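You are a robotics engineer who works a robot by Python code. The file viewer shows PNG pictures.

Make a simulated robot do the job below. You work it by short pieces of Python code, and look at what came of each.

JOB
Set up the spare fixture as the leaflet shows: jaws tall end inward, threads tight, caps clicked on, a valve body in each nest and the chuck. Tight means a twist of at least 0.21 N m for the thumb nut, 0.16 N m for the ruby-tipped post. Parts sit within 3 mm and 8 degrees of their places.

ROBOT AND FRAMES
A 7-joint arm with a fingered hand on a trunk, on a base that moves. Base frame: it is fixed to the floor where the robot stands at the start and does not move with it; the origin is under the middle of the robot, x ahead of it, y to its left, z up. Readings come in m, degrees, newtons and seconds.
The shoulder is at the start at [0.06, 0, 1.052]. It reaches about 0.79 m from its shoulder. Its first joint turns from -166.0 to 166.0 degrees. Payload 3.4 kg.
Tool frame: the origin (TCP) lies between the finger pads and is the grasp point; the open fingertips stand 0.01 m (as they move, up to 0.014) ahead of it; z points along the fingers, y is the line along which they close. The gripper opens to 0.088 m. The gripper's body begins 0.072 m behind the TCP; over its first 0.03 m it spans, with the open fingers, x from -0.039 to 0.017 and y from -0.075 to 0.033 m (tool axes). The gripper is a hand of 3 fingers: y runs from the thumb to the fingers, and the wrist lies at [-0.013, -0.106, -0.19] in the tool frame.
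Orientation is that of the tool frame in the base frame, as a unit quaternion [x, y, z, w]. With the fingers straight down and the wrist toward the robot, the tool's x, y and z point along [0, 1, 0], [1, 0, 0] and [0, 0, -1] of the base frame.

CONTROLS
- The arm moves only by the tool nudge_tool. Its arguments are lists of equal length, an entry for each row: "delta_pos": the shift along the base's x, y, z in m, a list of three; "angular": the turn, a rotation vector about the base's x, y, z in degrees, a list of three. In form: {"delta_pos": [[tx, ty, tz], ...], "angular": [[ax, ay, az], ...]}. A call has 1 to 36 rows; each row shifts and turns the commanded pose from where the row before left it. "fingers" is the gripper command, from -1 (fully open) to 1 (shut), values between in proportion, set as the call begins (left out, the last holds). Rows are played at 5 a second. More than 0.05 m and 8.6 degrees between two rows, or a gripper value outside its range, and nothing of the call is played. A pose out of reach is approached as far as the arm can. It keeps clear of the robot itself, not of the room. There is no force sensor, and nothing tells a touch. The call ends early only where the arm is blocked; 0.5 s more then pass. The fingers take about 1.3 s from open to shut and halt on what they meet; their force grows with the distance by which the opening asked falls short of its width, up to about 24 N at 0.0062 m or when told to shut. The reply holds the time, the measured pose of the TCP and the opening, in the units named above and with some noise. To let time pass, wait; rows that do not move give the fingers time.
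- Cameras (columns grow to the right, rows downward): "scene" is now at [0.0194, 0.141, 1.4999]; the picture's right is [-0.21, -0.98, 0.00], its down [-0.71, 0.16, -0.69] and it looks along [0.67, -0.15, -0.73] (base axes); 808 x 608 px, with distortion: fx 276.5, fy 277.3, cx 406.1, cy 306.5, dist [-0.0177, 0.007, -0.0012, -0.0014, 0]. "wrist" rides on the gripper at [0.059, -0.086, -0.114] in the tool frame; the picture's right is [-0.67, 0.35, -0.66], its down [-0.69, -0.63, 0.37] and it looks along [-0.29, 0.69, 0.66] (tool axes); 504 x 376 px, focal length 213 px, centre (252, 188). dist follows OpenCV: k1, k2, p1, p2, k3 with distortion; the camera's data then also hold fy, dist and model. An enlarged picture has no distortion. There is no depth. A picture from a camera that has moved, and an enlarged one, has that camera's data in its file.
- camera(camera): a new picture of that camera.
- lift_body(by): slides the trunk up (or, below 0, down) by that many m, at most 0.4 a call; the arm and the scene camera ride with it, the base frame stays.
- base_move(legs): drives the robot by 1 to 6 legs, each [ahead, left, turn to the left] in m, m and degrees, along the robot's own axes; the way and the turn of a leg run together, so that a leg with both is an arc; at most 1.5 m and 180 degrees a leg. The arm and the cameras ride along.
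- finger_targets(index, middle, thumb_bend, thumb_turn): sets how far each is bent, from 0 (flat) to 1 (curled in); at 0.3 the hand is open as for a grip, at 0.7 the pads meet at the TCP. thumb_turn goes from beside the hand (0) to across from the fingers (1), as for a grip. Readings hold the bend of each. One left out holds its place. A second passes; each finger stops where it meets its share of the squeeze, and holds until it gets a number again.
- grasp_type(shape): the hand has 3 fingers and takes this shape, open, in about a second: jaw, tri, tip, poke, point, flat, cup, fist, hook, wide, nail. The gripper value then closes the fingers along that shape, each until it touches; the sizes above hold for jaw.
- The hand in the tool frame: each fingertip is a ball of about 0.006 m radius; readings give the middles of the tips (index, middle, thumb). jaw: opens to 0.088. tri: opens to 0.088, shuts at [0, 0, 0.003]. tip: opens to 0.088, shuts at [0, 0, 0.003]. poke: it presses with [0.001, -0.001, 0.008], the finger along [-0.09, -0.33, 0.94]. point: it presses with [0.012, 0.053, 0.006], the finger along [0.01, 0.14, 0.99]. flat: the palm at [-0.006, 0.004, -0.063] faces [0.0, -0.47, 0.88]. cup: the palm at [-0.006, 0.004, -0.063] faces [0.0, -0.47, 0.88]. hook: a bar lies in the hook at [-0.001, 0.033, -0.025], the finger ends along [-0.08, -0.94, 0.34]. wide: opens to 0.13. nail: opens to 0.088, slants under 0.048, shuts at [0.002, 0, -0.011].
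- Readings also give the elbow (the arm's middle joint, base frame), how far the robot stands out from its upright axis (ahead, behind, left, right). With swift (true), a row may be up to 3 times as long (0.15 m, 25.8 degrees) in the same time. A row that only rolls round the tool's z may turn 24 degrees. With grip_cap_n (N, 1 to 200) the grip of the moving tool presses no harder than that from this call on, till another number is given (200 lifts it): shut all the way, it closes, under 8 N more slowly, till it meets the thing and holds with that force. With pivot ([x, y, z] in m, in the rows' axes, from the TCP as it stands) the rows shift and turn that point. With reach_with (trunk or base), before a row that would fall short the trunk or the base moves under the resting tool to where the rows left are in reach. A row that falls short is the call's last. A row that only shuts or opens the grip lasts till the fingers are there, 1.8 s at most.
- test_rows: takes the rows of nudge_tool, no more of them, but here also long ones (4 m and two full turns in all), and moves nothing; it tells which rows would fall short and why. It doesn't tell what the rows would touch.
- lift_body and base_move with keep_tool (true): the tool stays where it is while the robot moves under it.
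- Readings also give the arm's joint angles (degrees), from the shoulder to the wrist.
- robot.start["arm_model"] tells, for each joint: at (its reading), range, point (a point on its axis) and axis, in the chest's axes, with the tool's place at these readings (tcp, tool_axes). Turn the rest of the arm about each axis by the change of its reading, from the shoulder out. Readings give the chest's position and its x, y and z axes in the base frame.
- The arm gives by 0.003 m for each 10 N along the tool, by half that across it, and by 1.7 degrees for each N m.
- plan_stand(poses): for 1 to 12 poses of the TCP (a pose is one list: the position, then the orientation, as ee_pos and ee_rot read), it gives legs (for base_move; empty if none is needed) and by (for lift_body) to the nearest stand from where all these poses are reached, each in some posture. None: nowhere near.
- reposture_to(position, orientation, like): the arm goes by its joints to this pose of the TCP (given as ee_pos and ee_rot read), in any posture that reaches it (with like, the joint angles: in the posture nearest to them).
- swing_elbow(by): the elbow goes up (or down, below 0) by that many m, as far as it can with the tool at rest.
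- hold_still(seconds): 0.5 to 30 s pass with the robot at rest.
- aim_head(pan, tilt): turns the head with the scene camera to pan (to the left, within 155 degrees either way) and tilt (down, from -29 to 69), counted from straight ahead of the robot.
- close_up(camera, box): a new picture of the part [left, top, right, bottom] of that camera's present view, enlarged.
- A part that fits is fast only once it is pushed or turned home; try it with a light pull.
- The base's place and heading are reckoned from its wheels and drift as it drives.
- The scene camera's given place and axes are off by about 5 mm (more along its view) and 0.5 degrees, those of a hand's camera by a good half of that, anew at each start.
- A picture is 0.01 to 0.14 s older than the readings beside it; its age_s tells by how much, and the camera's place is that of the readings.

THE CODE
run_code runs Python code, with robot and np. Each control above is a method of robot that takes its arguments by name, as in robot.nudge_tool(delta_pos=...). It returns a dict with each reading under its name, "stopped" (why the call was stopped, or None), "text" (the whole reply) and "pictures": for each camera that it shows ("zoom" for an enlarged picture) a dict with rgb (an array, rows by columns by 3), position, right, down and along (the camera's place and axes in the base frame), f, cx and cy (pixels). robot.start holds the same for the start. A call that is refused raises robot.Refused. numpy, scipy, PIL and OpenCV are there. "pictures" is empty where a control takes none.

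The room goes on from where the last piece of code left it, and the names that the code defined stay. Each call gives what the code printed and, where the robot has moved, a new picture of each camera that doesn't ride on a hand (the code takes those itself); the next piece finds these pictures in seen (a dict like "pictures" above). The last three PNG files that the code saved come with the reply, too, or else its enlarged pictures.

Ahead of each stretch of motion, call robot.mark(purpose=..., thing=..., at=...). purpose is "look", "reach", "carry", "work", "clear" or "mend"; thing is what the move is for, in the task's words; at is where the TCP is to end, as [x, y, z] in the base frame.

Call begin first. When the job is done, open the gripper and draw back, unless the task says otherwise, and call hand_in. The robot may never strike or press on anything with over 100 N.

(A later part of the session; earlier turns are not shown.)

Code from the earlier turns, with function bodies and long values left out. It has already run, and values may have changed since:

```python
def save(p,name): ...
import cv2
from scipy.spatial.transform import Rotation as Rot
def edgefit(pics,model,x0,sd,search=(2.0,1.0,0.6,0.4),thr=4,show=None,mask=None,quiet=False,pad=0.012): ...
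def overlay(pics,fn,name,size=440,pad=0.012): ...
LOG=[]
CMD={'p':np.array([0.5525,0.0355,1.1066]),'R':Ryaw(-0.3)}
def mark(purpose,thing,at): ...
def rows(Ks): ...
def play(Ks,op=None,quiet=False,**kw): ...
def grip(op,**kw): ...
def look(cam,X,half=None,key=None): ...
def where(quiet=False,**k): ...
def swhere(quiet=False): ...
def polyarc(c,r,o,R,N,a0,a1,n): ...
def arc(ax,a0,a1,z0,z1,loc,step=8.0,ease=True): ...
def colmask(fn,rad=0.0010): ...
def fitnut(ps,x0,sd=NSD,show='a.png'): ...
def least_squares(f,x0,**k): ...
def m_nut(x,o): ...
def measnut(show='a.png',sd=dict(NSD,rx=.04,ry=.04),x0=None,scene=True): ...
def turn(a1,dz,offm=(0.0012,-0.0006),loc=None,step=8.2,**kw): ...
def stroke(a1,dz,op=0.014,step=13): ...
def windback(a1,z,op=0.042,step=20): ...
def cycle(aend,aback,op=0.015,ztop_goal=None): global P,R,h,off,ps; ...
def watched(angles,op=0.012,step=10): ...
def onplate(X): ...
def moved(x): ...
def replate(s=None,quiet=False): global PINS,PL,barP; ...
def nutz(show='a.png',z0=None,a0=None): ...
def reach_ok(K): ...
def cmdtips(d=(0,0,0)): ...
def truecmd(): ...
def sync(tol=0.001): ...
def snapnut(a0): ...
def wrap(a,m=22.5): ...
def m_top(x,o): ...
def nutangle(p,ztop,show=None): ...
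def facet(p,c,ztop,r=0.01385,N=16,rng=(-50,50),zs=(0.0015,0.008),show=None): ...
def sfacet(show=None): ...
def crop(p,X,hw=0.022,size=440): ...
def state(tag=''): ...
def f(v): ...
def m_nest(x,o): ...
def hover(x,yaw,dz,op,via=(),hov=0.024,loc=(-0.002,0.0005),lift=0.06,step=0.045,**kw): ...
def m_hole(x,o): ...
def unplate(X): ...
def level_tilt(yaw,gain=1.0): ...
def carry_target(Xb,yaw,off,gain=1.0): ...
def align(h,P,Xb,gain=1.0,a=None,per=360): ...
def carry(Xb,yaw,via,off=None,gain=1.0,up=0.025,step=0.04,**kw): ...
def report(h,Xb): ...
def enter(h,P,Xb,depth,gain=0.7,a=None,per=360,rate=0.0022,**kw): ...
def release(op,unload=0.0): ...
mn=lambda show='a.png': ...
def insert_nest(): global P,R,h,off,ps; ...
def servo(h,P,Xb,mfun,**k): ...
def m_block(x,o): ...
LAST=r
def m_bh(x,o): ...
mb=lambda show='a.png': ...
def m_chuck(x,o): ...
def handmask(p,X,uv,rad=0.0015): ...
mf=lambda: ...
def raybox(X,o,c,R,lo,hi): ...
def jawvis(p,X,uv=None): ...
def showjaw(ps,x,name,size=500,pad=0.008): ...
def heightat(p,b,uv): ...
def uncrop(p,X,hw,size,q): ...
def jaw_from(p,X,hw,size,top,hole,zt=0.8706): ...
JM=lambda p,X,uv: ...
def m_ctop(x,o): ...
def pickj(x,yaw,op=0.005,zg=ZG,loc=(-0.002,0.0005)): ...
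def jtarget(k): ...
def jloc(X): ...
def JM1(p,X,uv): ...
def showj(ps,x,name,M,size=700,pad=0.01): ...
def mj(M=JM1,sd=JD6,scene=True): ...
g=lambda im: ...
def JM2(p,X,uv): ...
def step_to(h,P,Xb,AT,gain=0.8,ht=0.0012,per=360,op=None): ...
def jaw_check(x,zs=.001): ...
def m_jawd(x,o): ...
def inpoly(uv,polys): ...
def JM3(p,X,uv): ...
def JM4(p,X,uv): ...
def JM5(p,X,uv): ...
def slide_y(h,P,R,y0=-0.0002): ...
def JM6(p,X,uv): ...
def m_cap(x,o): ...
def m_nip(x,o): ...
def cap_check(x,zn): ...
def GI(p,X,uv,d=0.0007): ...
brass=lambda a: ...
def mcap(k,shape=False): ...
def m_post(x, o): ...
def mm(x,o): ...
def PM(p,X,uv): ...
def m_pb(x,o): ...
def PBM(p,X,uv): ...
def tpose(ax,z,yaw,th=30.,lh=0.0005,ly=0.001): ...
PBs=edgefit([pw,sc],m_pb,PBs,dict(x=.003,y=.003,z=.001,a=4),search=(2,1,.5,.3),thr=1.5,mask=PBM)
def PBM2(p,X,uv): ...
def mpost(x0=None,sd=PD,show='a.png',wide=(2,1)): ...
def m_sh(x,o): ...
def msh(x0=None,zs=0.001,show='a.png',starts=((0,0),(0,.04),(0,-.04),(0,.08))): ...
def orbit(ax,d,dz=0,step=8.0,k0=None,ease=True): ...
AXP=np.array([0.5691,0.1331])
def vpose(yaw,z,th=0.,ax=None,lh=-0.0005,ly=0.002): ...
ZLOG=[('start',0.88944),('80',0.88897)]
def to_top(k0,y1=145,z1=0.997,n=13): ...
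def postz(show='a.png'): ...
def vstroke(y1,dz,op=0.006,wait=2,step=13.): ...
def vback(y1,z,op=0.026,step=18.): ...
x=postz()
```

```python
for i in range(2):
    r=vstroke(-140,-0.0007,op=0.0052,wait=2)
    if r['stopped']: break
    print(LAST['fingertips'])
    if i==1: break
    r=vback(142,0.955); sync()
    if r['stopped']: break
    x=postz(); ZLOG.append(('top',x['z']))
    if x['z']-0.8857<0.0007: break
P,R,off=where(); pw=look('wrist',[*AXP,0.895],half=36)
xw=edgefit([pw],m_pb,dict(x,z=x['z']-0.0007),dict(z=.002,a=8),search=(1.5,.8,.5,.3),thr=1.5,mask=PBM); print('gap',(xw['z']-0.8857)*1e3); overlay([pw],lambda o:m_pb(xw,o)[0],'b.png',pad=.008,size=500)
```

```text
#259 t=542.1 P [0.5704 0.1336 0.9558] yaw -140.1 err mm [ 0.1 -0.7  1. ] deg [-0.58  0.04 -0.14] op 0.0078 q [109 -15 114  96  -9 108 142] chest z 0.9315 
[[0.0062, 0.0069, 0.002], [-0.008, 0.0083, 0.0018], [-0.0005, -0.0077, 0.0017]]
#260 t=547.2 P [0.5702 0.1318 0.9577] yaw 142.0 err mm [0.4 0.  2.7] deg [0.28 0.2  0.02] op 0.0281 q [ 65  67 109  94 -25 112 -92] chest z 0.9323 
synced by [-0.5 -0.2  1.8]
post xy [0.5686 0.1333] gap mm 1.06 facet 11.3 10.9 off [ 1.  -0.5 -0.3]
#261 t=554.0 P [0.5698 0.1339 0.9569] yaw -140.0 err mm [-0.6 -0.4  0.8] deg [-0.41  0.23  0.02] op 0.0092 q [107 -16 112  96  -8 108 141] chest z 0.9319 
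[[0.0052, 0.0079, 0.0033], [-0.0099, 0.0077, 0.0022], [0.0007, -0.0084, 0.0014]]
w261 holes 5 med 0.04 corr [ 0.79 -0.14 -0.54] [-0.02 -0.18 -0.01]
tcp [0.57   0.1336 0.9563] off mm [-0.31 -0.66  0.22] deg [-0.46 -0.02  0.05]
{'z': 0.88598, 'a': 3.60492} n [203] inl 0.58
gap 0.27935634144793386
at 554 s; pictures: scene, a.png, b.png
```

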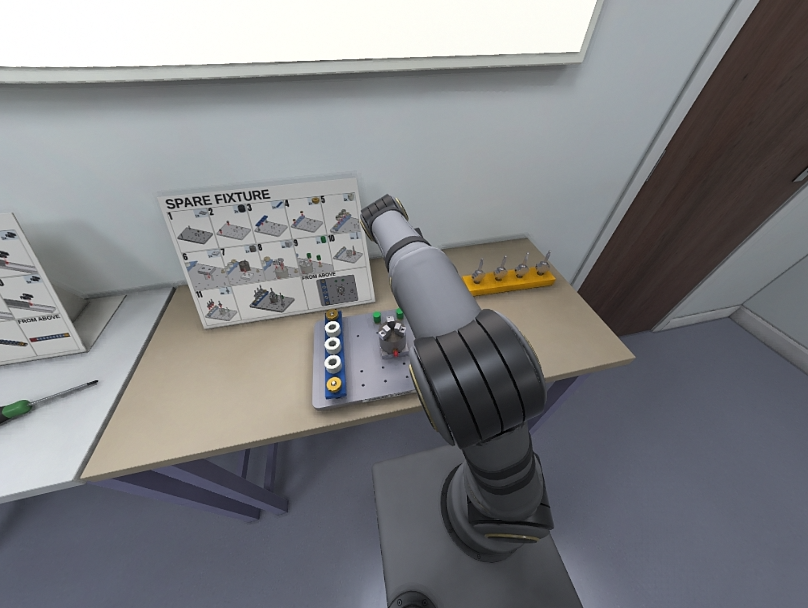

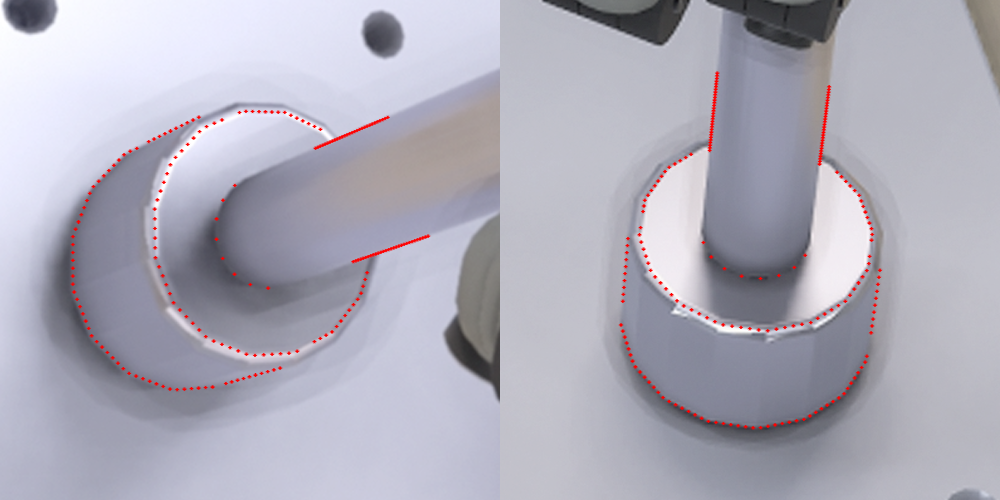

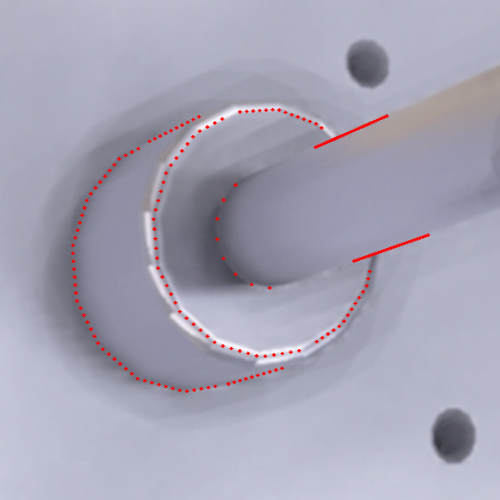

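```python
r=vback(142,0.955); sync()
x=postz(); ZLOG.append(('top',x['z']))
sc=look('scene',[*AXP,0.878],half=8); save(sc,'b.png')
```

```text
#262 t=559.2 P [0.5707 0.1309 0.9567] yaw 141.9 err mm [ 1.  -0.9  1.7] deg [ 0.33  0.52 -0.09] op 0.0257 q [ 64  66 109  94 -25 112 -92] chest z 0.9326 
synced by [ 0.2 -0.4  1. ]
post xy [0.5686 0.1333] gap mm 0.28 facet 3.0 2.0 off [ 1.1 -0.6  0. ]
at 559 s; pictures: scene, a.png, b.png
```

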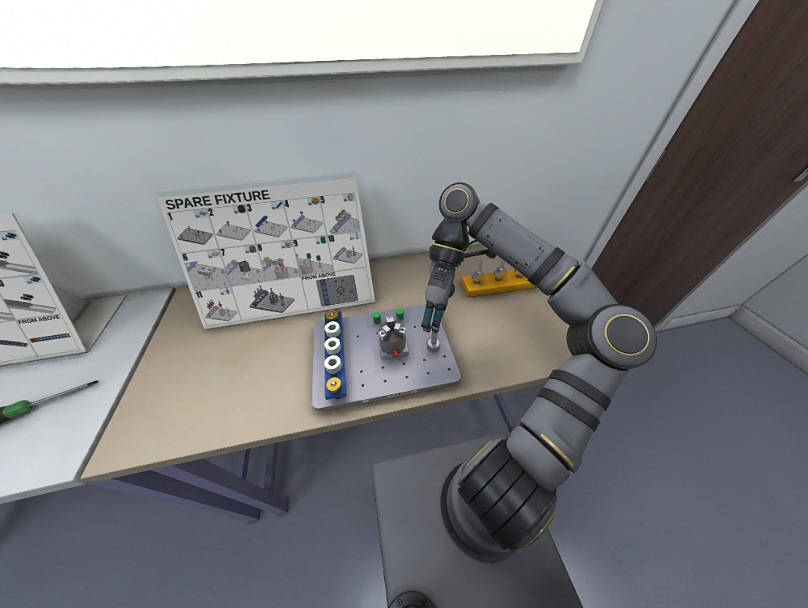

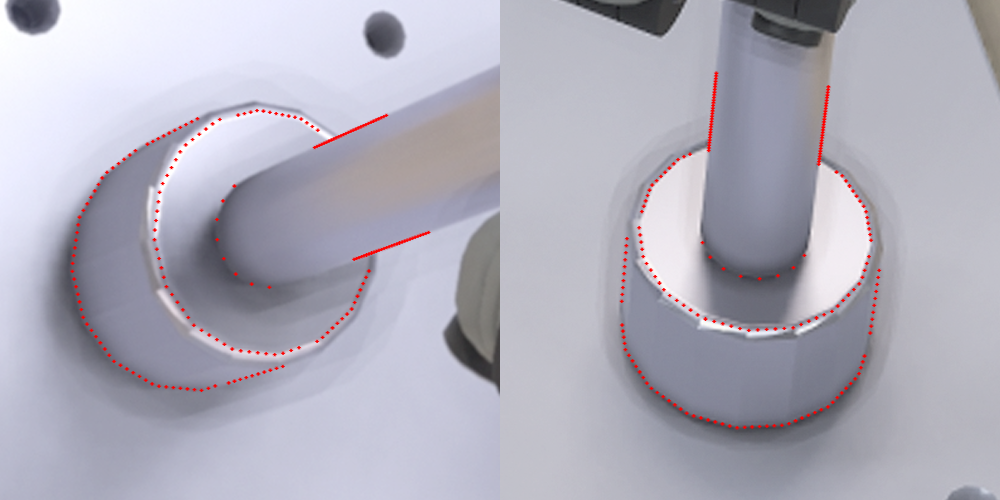

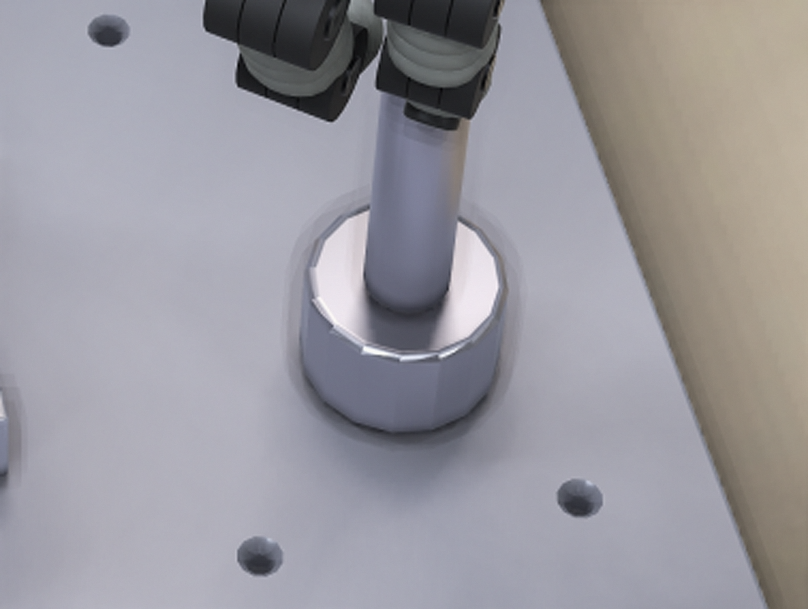

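```python
r=vstroke(12,-0.0004,op=0.0055,wait=2,step=11.); print(LAST['fingertips'])
x=postz(); ZLOG.append(('s',x['z']))
```

```text
#263 t=563.4 P [0.5655 0.1366 0.9548] yaw 12.1 err mm [-0.9  3.1 -0.8] deg [-0.02 -0.51  0.12] op 0.0067 q [133  47 147 136 -33  50  16] chest z 0.9322 
[[0.0054, 0.0072, 0.0028], [-0.0098, 0.0106, 0.0033], [-0.0011, -0.0077, 0.0006]]
post xy [0.5686 0.1333] gap mm 0.25 facet 7.7 7.8 off [-0.6  1.3 -0.5]
at 563 s; pictures: scene, a.png
```

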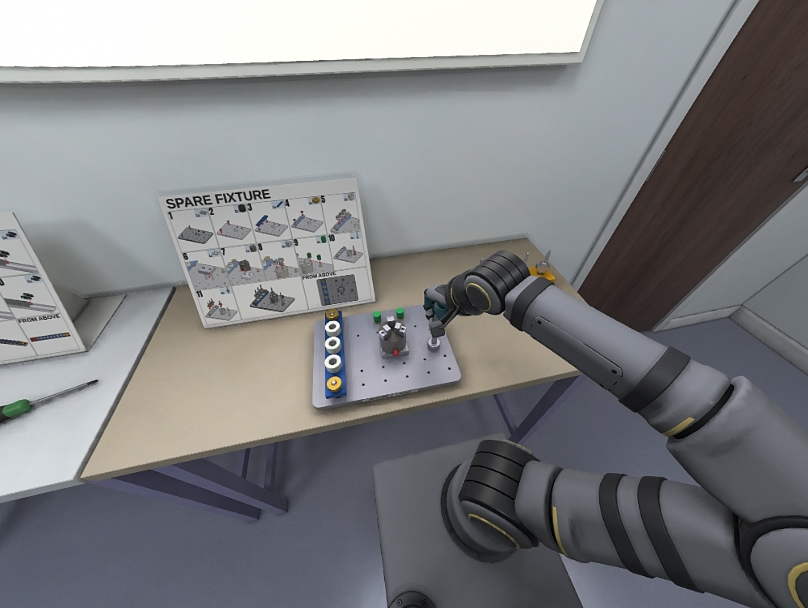

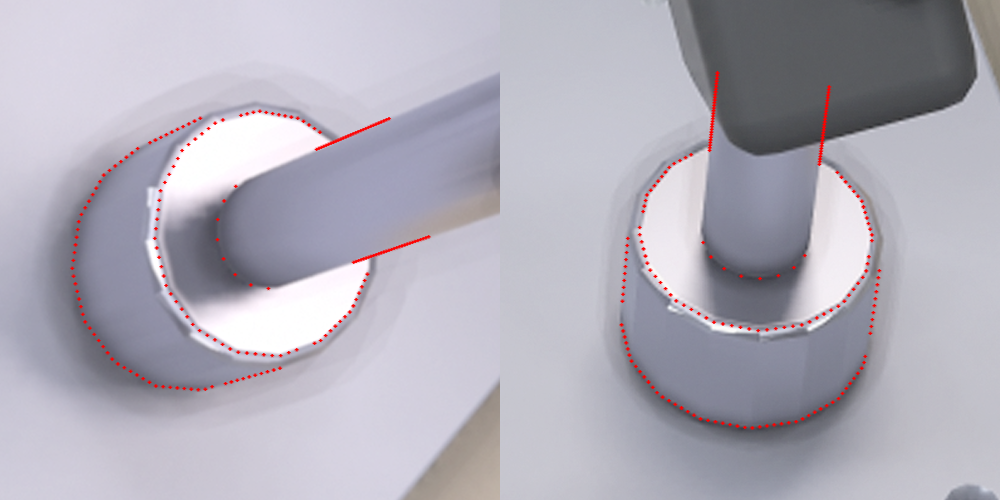

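```python
def pfacet():
    P,R,off=where(True); pw=look('wrist',[*AXP,0.888],half=31.5)
    a1,q1=facet(pw,[0.5686,0.1333],0.8857,r=0.0138,zs=(0.003,0.014))
    best=None
    for a0 in (0,7.5,15):
        x=edgefit([pw],m_pb,dict(PBs,x=0.5686,y=0.1333,z=0.8858,rx=0,ry=0,hs=0.03,a=a0),dict(x=.0003,y=.0003,z=.001,a=8),search=(.8,.5,.3),thr=1.5,mask=PBM,quiet=True)
        best=(best or [])+[round(x['a']%22.5,1)]
    return a1,q1,best,(x['z']-0.8857)*1e3,off
print(pfacet())
sc2=look('scene',[*AXP,0.878],half=8)
for q in(sc,sc2):
    xx=edgefit([q],m_pb,dict(PBs,x=0.5686,y=0.1333,z=0.8858,rx=0,ry=0,hs=0.02,a=3 if q is sc else 7.7),dict(z=.001,a=3),search=(.8,.5,.3),thr=1.5,mask=PBM)
ph=7.7
for i in range(1):
    r=vstroke(CMD['yaw']-50,-0.0001,op=None,wait=0,step=9.); ph=(ph-50)%22.5; print('expected',ph,pfacet(),LAST['fingertips'])
```

```text
(np.float64(9.569220505161939), np.float64(0.2087928810084087), [np.float64(9.0), np.float64(8.7), np.float64(9.1)], np.float64(-0.21620710102010499), array([-0.0006,  0.0013, -0.0005]))
{'z': 0.88612, 'a': 2.80215} n [204] inl 0.69
{'z': 0.88601, 'a': 8.29152} n [204] inl 0.70
#264 t=565.5 P [0.5686 0.1377 0.9561] yaw -37.7 err mm [1.4 2.7 0.6] deg [-0.15 -0.39  0.27] op 0.0069 q [106  42 144 132 -61  83  90] chest z 0.9305 
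expected 2.700000000000003 (np.float64(8.377516097935343), np.float64(0.2943552617239933), [np.float64(7.7), np.float64(9.2), np.float64(14.7)], np.float64(0.5513654832037806), array([ 0.0009,  0.0021, -0.0005])) [[0.0049, 0.0058, 0.0035], [-0.0088, 0.0105, 0.0041], [-0.0001, -0.008, 0.0022]]
at 565 s; pictures: scene, 2202_zoom.png, 2204_zoom.png, 2208_zoom.png
```

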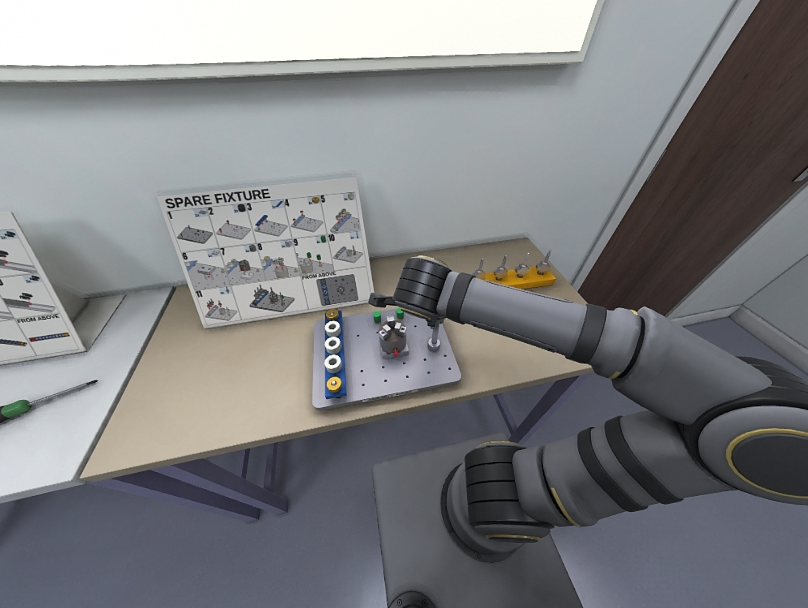

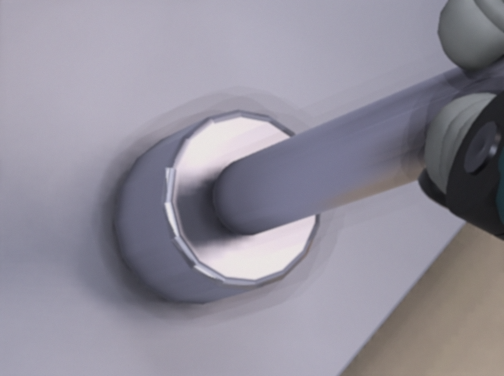

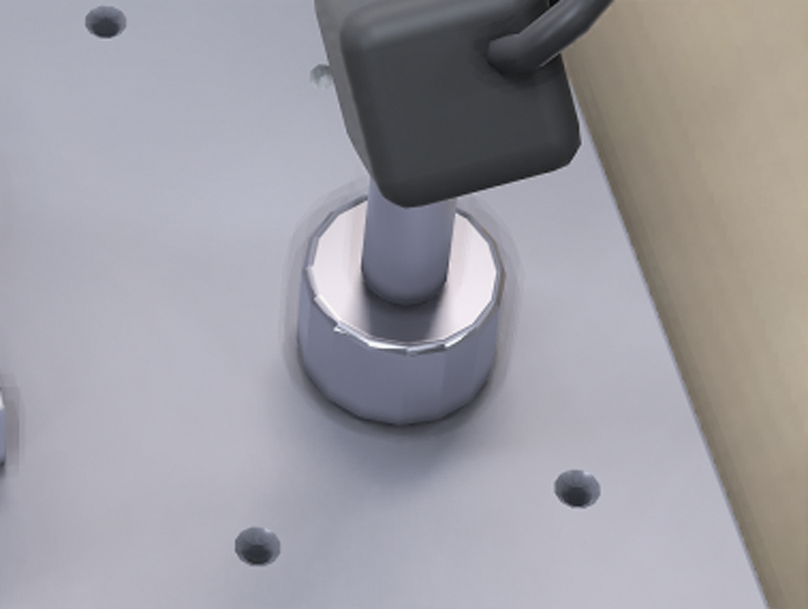

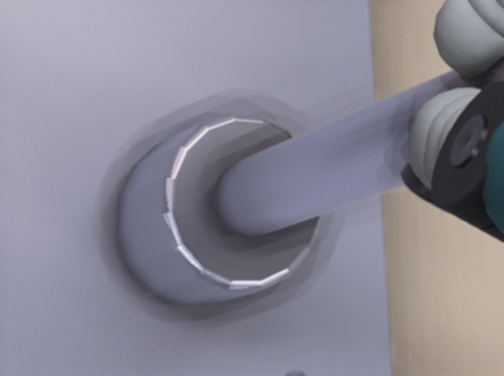

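```python
def sfacet(a0=None,show=None):
    swhere(True); q=look('scene',[*AXP,0.878],half=8)
    ph,_=facet(q,[0.5686,0.1333],0.8858,r=0.0138,zs=(0.003,0.014))
    xx=edgefit([q],m_pb,dict(PBs,x=0.5686,y=0.1333,z=0.8859,rx=0,ry=0,hs=0.02,a=ph if a0 is None else a0),dict(z=.001,a=4),search=(.8,.5,.3),thr=1.5,mask=PBM,quiet=True)
    print('scene facet %.1f fit %.1f z %.5f'%(ph,xx['a']%22.5,xx['z']))
    if show: overlay([q],lambda o:m_pb(xx,o)[0],show,pad=.008,size=600)
    return xx
xx=sfacet(show='a.png'); replate()
def to_foot(k0,y1=85,n=14):
    w=np.ones(n); w[0]=0.4; w[-1]=.4; out=[]
    for u in np.cumsum(w)/w.sum():
        uy=min(1,u/0.8); yaw=k0[3]+(y1-k0[3])*uy; th=np.interp(u,[0,0.25,0.62,1],[0,0,30,30]); z=np.interp(u,[0,0.5,0.65,0.92,1],[k0[2],k0[2],0.945,0.891,0.8846])
        out.append(tpose(np.array([0.5686,0.1333])-[0.0008,-0.0006],z,yaw,th,lh=0.0012,ly=0.001))
    return np.array(out)
k0=np.r_[CMD['p'],CMD['yaw'],CMD['tilt']]; K1=to_foot(k0); dp,an=rows(K1); print(np.round(np.linalg.norm(an,axis=1),1),np.round(np.linalg.norm(dp,axis=1)*1e3))
K2=orbit(AXP,-72,k0=K1[-1]); dp,an=rows(np.vstack([K1,K2])); print(robot.test_rows(delta_pos=dp,angular=an)['text'][:300])
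```

```text
scene facet 8.6 fit 8.4 z 0.88592
plate moved mm [-0.02  0.  ] deg 0.00 holes 12 med res 0.05 total [-6.7  9.5] -0.80
[ 4.8 12.  12.  12.1 13.6 13.6 13.6 13.6 12.5 12.  10.1  0.   0.   0. ] [ 2.  0.  0.  0.  0.  0.  0.  5.  6. 16. 16. 16. 10.  2.]
every row is in reach
fingertips at the last pose, as now bent (base frame): [[0.587, -0.059, 0.885], [0.591, -0.072, 0.877], [0.573, -0.063, 0.883]]
at 565 s; pictures: scene, a.png
```

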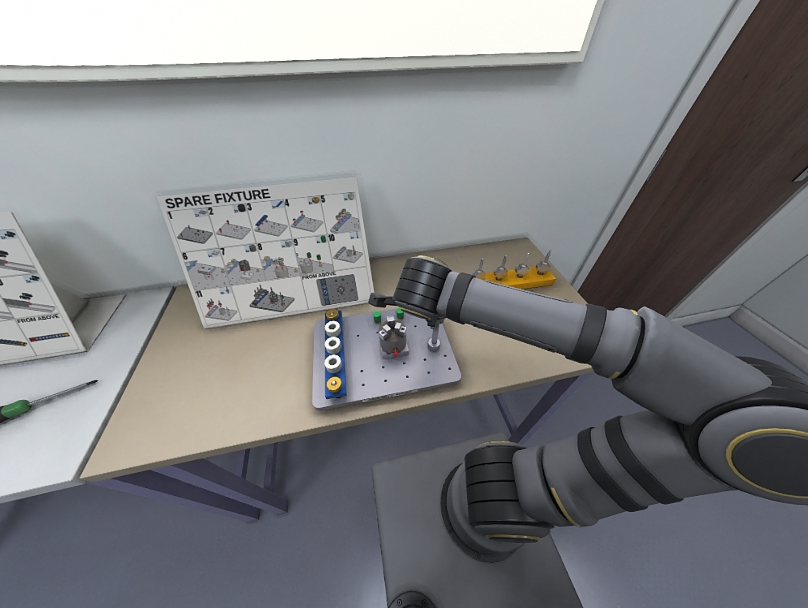

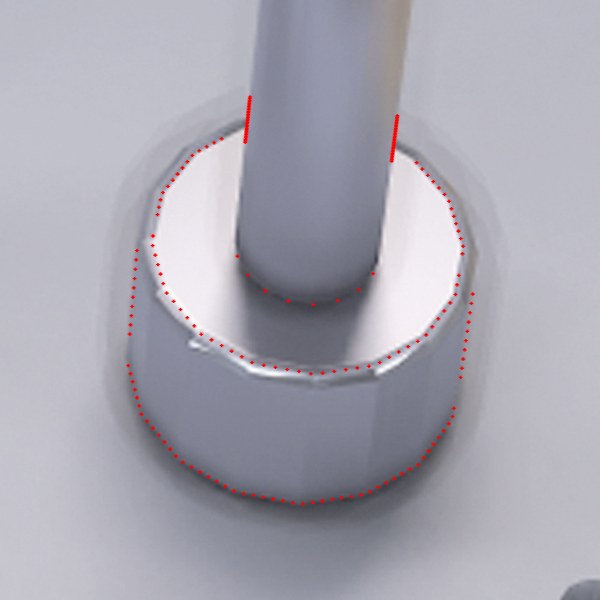

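```python
import inspect
np.set_printoptions(suppress=True,linewidth=160)
k0=np.r_[CMD['p'],CMD['yaw'],CMD['tilt']]
K1=to_foot(k0); print(np.round(K1,4))
from PIL import Image
r=robot.camera(camera='scene'); Image.fromarray(r['pictures']['scene']['rgb']).save('a.png')
r=robot.camera(camera='wrist'); Image.fromarray(r['pictures']['wrist']['rgb']).save('b.png')
```

```text
[[  0.5663   0.1334   0.9555 -33.1953   0.      -0.    ]
 [  0.5664   0.1331   0.9555 -21.1836   0.      -0.    ]
 [  0.5666   0.1329   0.9555  -9.1719   0.      -0.    ]
 [  0.5669   0.1327   0.9555   2.8398   1.2653   0.0628]
 [  0.5671   0.1325   0.9555  14.8516   7.3474   1.9483]
 [  0.5675   0.1324   0.9555  26.8633  12.432    6.2971]
 [  0.5678   0.1323   0.9555  38.875   15.7808  12.7221]
 [  0.5681   0.1324   0.95    50.8867  16.7837  20.6426]
 [  0.5684   0.1325   0.9438  62.8984  13.6671  26.706 ]
 [  0.5687   0.1326   0.9281  74.9102   7.81    28.9656]
 [  0.5689   0.1328   0.9125  85.       2.6147  29.8858]
 [  0.5689   0.1328   0.8969  85.       2.6147  29.8858]
 [  0.5689   0.1328   0.8871  85.       2.6147  29.8858]
 [  0.5689   0.1328   0.8846  85.       2.6147  29.8858]]
at 565 s; pictures: a.png, b.png
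```

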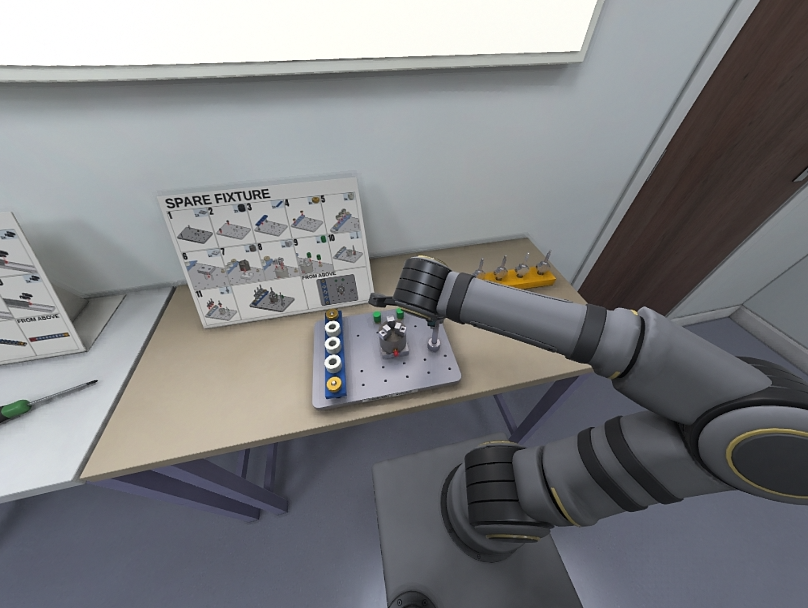

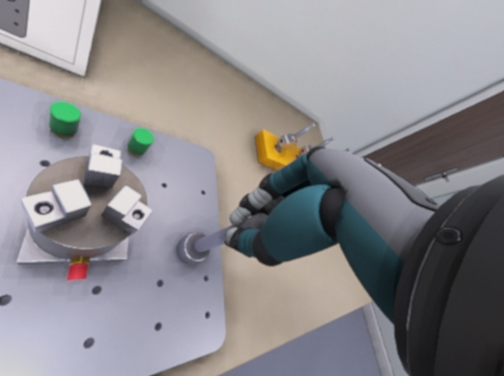

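```python
mark('reach','ruby-tipped post',K1[-1][:3])
k0=np.r_[CMD['p'],CMD['yaw'],CMD['tilt']]
play(np.array([k0,k0]),op=0.045)
play(K1,swift=True); sync()
P,R,off=where(True); print('off',off*1e3)
print(LAST.keys())
pw=look('wrist',[*AXP,0.885],half=60); 
swhere(True); q=look('scene',[*AXP,0.885],half=24)
Image.fromarray(np.hstack([cv2.resize(pw['rgb'],(700,int(700*pw['rgb'].shape[0]/pw['rgb'].shape[1]))),cv2.resize(q['rgb'],(700,int(700*pw['rgb'].shape[0]/pw['rgb'].shape[1])))])).save('a.png')
```

```text
#265 t=567.2 P [0.5668 0.1351 0.9555] yaw -38.1 err mm [-0.4  0.  -0. ] deg [-0.21 -0.29 -0.09] op 0.0438 q [106  42 144 132 -61  83  90] chest z 0.9307 
#266 t=570.4 P [0.5684 0.1347 0.8847] yaw 84.6 err mm [-0.5  1.9  0.1] deg [ 0.49  0.1  -0.39] op 0.0436 q [ 67  97 113 102 -44 103 -25] chest z 0.9334 
off [ 0.1527  0.2903 -0.832 ]
dict_keys(['stopped', 'text', 'time_s', 'ee_pos', 'ee_rot', 'opening', 'shape', 'bend', 'fingertips', 'joint angles', 'elbow', "joints allow a turn about the tool's z of", 'trunk travel left (down, up)', 'robot x, y, heading', 'stands out', 'chest position', 'chest axes', 'head pan, tilt', 'pictures'])
at 570 s; pictures: scene, a.png
```

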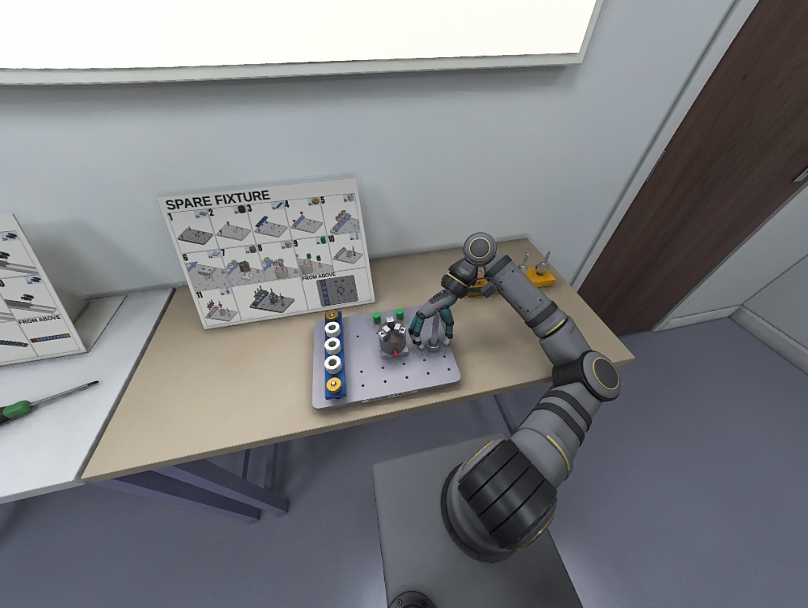

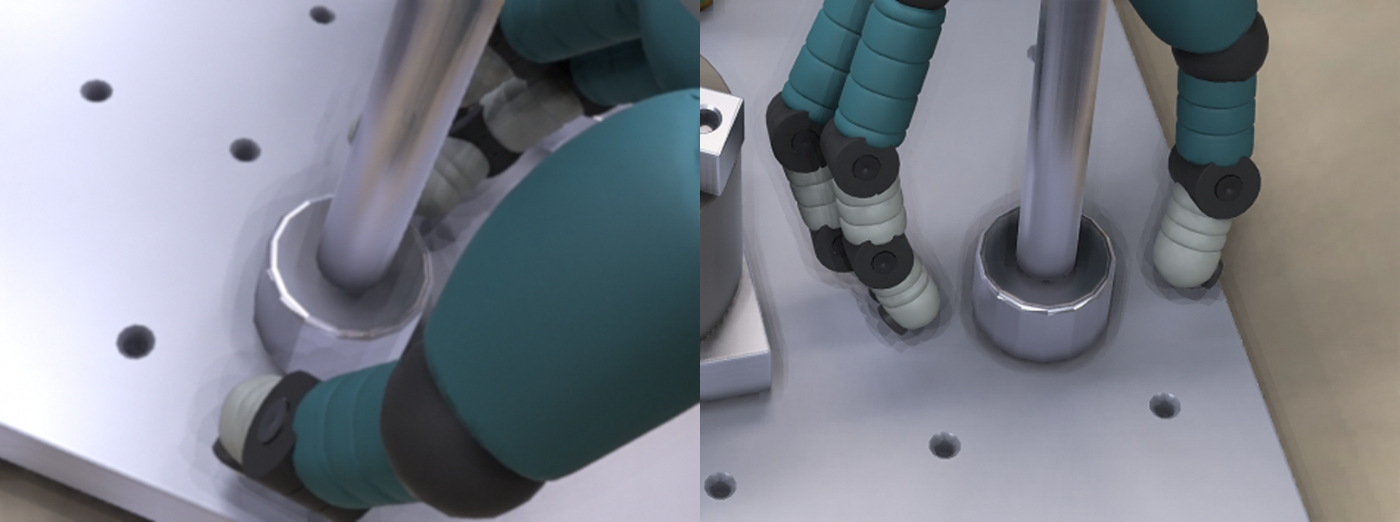

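```python
mark('work','ruby-tipped post',CMD['p'])
r=grip(0.016); print(r['fingertips'],r['bend'])
def tipsT(r):
    P=np.array(r['ee_pos']); R=Rot.from_quat(r['ee_rot']).as_matrix(); f=r['fingertips']
    return f
print(pfacet()); x=sfacet(show='a.png')
```

```text
#267 t=571.7 P [0.568  0.1333 0.8856] yaw 84.5 err mm [-0.9  0.5  1. ] deg [ 0.46  0.1  -0.5 ] op 0.0221 q [ 67  97 113 102 -44 103 -25] chest z 0.9334 
[[0.0046, 0.0154, 0.0027], [-0.0089, 0.0163, 0.0011], [-0.0006, -0.0174, 0.0027]] [0.61, 0.61, 0.6, 1.0]
(np.float64(2.8943211000321227), np.float64(0.2644852258925531), [np.float64(15.3), np.float64(11.2), np.float64(12.2)], np.float64(2.726658176429697), array([-0.0003, -0.0003, -0.0007]))
scene facet 8.3 fit 7.7 z 0.88589
at 572 s; pictures: scene, a.png
```

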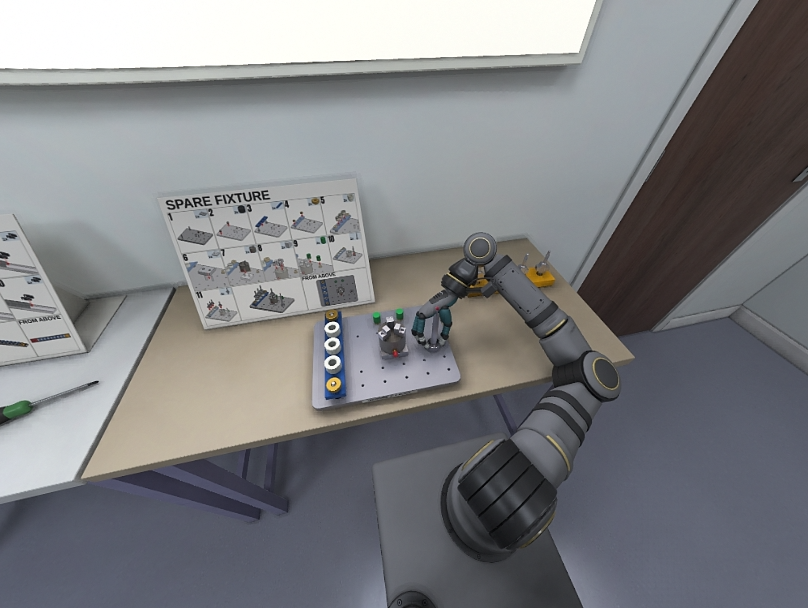

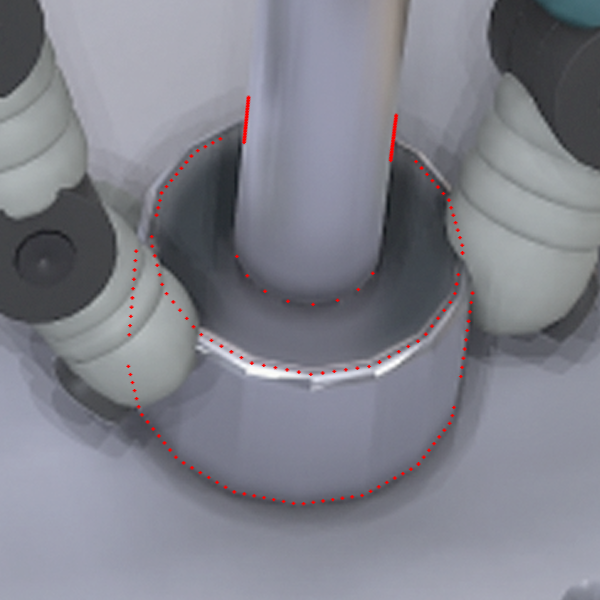

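```python
AXT=np.array([0.5686,0.1333])+[0.0002,0.0002]
K=orbit(AXT,-20,dz=-0.0012,step=7)
r=play(K); print(r['fingertips'],r['bend'])
x=sfacet(show='a.png'); P,R,off=where()
```

```text
#268 t=573.0 P [0.5678 0.1337 0.8831] yaw 65.3 err mm [-0.8  0.9 -0.3] deg [ 0.07 -0.23  0.35] op 0.0216 q [ 78  97 113 112 -47  91 -14] chest z 0.9341 
[[0.0071, 0.0157, 0.0031], [-0.009, 0.0172, 0.0031], [-0.0028, -0.016, 0.0013]] [0.61, 0.6, 0.6, 1.0]
scene facet 22.4 fit 21.1 z 0.88593
w268 holes 9 med 0.02 corr [ 0.49 -1.09 -0.22] [-0.01 -0.02  0.01]
tcp [0.568 0.132 0.884] off mm [-0.7  -0.76  0.58] deg [ 0.23 -0.28  0.42]
at 573 s; pictures: scene, a.png
```

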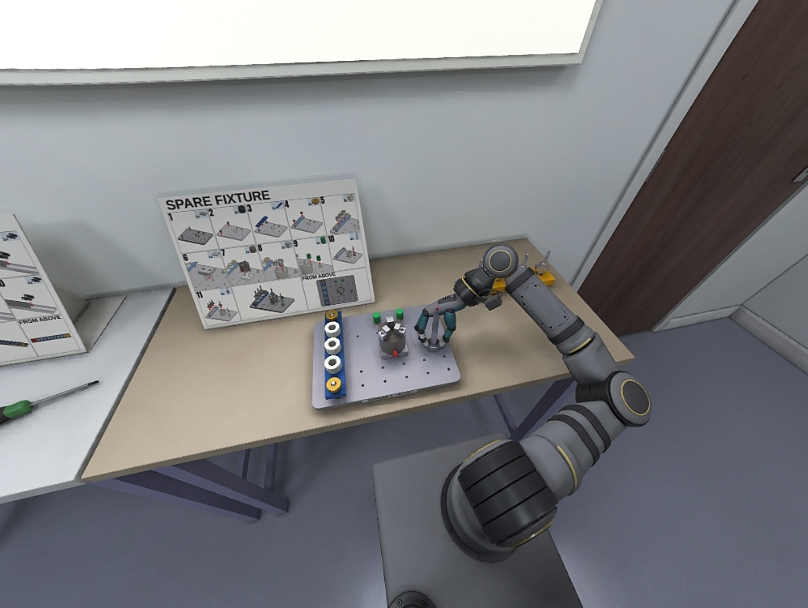

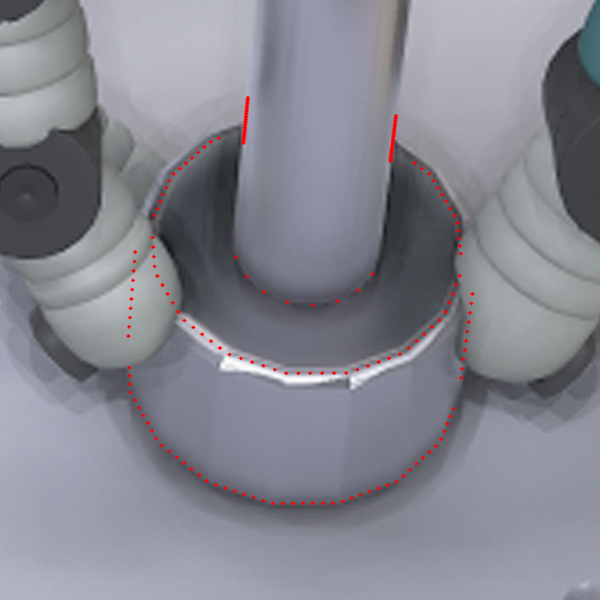

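```python
K=orbit(AXT,-12,dz=-0.0005,step=6)
r=play(K); print(r['fingertips'],r['bend'])
x=sfacet(show='a.png'); P,R,off=where()
```

```text
#269 t=574.0 P [0.5658 0.1331 0.8841] yaw 53.5 err mm [-2.7  0.3  1.2] deg [ 0.22 -0.46  0.49] op 0.0219 q [ 86  97 113 118 -49  84  -5] chest z 0.9339 
[[0.0051, 0.0162, 0.0031], [-0.009, 0.0172, 0.0031], [-0.0005, -0.0162, 0.002]] [0.61, 0.6, 0.6, 1.0]
scene facet 18.9 fit 19.6 z 0.88600
w269 holes 8 med 0.04 corr [-0.49 -0.78  0.89] [0.01 0.01 0.02]
tcp [0.5669 0.1331 0.8835] off mm [-1.64  0.21  0.61] deg [ 0.26 -0.33  0.47]
at 574 s; pictures: scene, a.png
```

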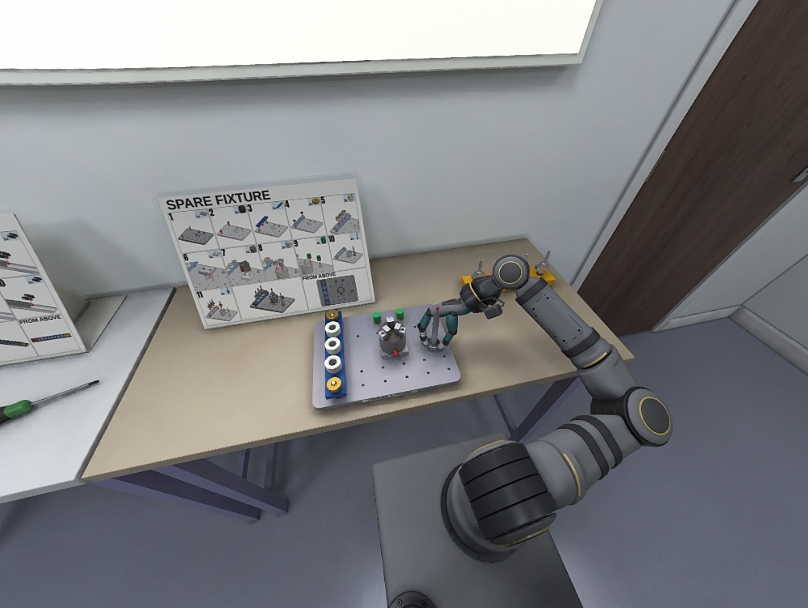

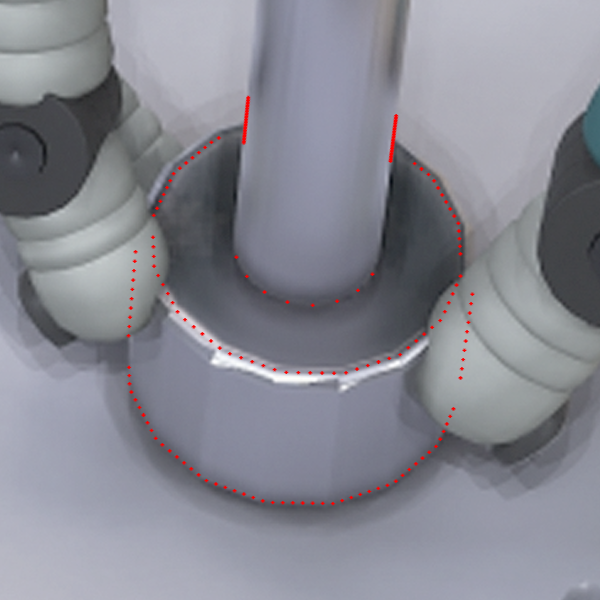

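```python
K=orbit(AXT,-12,dz=-0.001,step=5)
k0=np.r_[CMD['p'],CMD['yaw'],CMD['tilt']]
r=play(np.vstack([k0,K]),op=0.011); print(r['fingertips'],r['bend'])
x=sfacet(show='a.png'); P,R,off=where()
```

```text
#270 t=575.5 P [0.5656 0.1335 0.884 ] yaw 41.5 err mm [-2.8  0.5  2.1] deg [ 0.07 -0.32  0.45] op 0.0221 q [ 92  96 113 125 -52  76   4] chest z 0.9339 
[[0.0051, 0.0162, 0.0031], [-0.0087, 0.018, 0.0036], [-0.0014, -0.0164, 0.0014]] [0.62, 0.6, 0.6, 1.0]
scene facet 11.2 fit 11.5 z 0.88579
w270 holes 8 med 0.02 corr [0.63 0.03 0.08] [ 0.07 -0.02  0.03]
tcp [0.5666 0.1333 0.8836] off mm [-1.78  0.43  1.72] deg [ 0.13 -0.25  0.51]
at 576 s; pictures: scene, a.png
```

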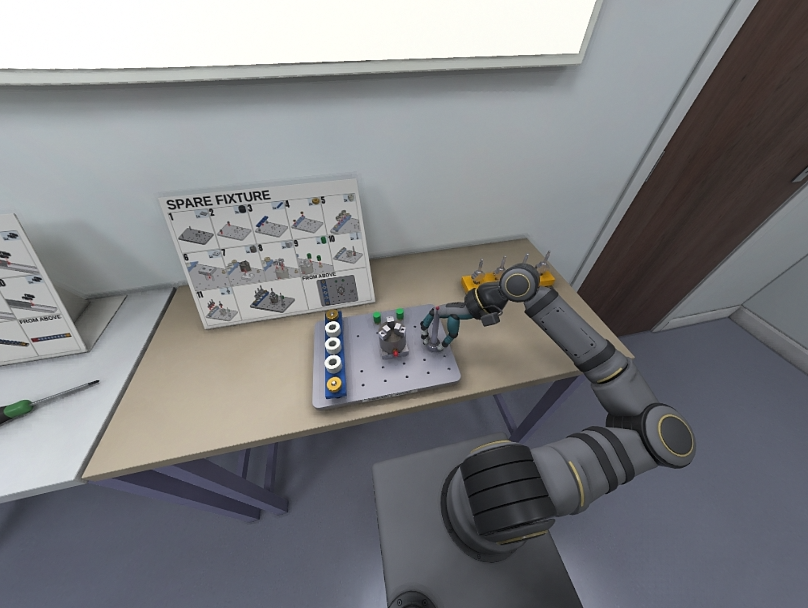

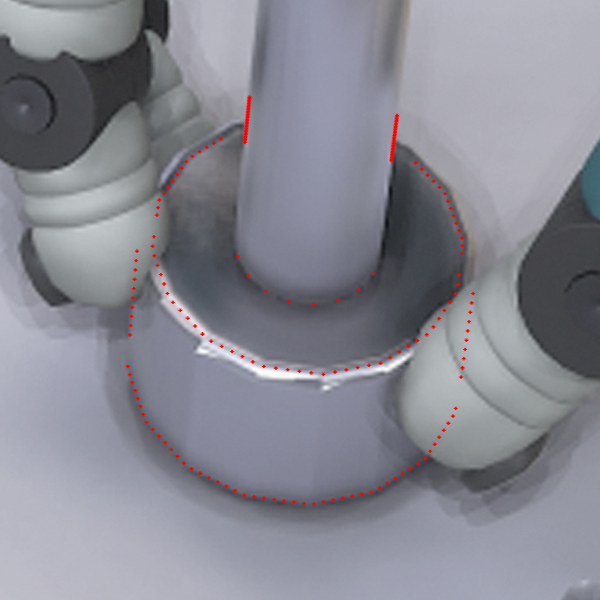

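```python
K=orbit(AXT,-14,dz=0,step=5)
print(reach_ok(K))
r=play(K); print(r['fingertips'],r['bend'])
x=sfacet(show='a.png'); P,R,off=where()
```

```text
True
#271 t=577.0 P [0.5659 0.1393 0.8829] yaw 27.2 err mm [-2.4  6.2  1. ] deg [ 0.31 -0.37  0.18] op 0.0187 q [103  88 111 134 -50  62  12] chest z 0.9349 
[[0.0049, 0.0122, 0.0019], [-0.0093, 0.0166, 0.0012], [0.0074, -0.0082, 0.0001]] [0.66, 0.61, 0.64, 0.97]
scene facet 4.5 fit 5.6 z 0.88590
w271 holes 10 med 0.05 corr [ 0.37  0.28 -0.25] [0.04 0.04 0.13]
tcp [0.5657 0.1389 0.8822] off mm [-2.54  5.83  0.27] deg [ 0.41 -0.29  0.28]
at 577 s; pictures: scene, a.png
```

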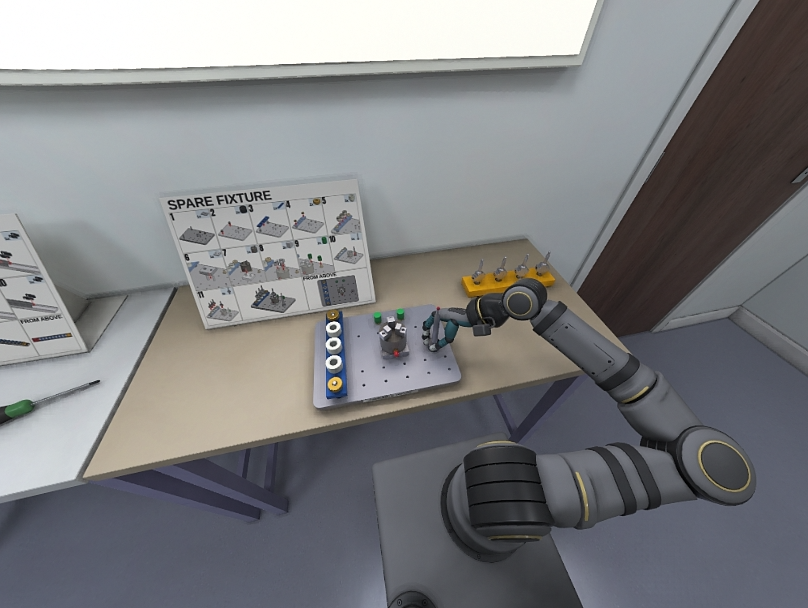

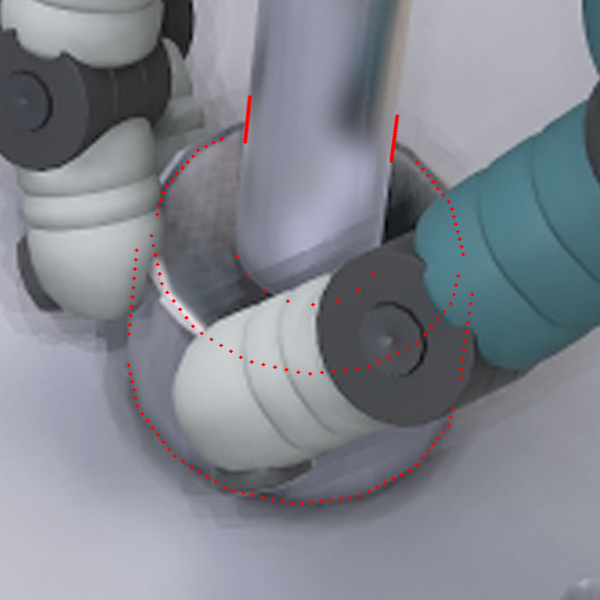

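```python
for l in LOG[-7:]: print(l['n'],l['r']['fingertips'],l['r']['opening'])
K2=np.array([tpose(np.array([0.5686,0.1333])-[0.0004,0.0],z,y,30,lh=0.0002,ly=0.001) for y,z in zip([31,39,47,55,63,71,78,81],[0.8835,0.884,0.884,0.8838,0.8834,0.883,0.8826,0.8824])])
mark('mend','ruby-tipped post',K2[-1][:3])
k0=np.r_[CMD['p'],CMD['yaw'],CMD['tilt']]
r=play(np.array([k0,k0,k0]),op=0.040); print(r['fingertips'])
P,R,off=where(); x=sfacet(show='a.png'); print(np.round(K2,4))
```

```text
265 [[0.0052, 0.0281, 0.0027], [-0.0099, 0.0291, 0.0044], [-0.0005, -0.0291, 0.0019]] 0.0438
266 [[0.0052, 0.0281, 0.0027], [-0.0099, 0.0291, 0.0044], [-0.0005, -0.0291, 0.0019]] 0.0436
267 [[0.0046, 0.0154, 0.0027], [-0.0089, 0.0163, 0.0011], [-0.0006, -0.0174, 0.0027]] 0.0221
268 [[0.0071, 0.0157, 0.0031], [-0.009, 0.0172, 0.0031], [-0.0028, -0.016, 0.0013]] 0.0216
269 [[0.0051, 0.0162, 0.0031], [-0.009, 0.0172, 0.0031], [-0.0005, -0.0162, 0.002]] 0.0219
270 [[0.0051, 0.0162, 0.0031], [-0.0087, 0.018, 0.0036], [-0.0014, -0.0164, 0.0014]] 0.0221
271 [[0.0049, 0.0122, 0.0019], [-0.0093, 0.0166, 0.0012], [0.0074, -0.0082, 0.0001]] 0.0187
#272 t=578.8 P [0.5688 0.1318 0.8835] yaw 27.0 err mm [ 0.6 -1.2  1.6] deg [ 0.31 -0.3  -0.05] op 0.0412 q [103  88 111 133 -51  63  12] chest z 0.934 
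[[0.0054, 0.0262, 0.0022], [-0.0089, 0.0263, 0.0032], [-0.0002, -0.0268, 0.0017]]
w272 holes 9 med 0.03 corr [0.4  0.14 0.53] [0.14 0.04 0.04]
tcp [0.5691 0.1308 0.8819] off mm [ 0.82 -2.19 -0.02] deg [ 0.36 -0.26 -0.03]
scene facet 13.2 fit 10.8 z 0.88574
[[ 0.5674  0.1326  0.8835 31.     25.715  15.4511]
 [ 0.5675  0.1325  0.884  39.     23.3144 18.8796]
 [ 0.5677  0.1324  0.884  47.     20.46   21.9406]
 [ 0.5678  0.1324  0.8838 55.     17.2073 24.5746]
 [ 0.5679  0.1323  0.8834 63.     13.6197 26.7302]
 [ 0.5681  0.1323  0.883  71.      9.767  28.3656]
 [ 0.5682  0.1323  0.8826 78.      6.2374 29.3444]
 [ 0.5682  0.1323  0.8824 81.      4.693  29.6307]]
at 579 s; pictures: scene, a.png
```

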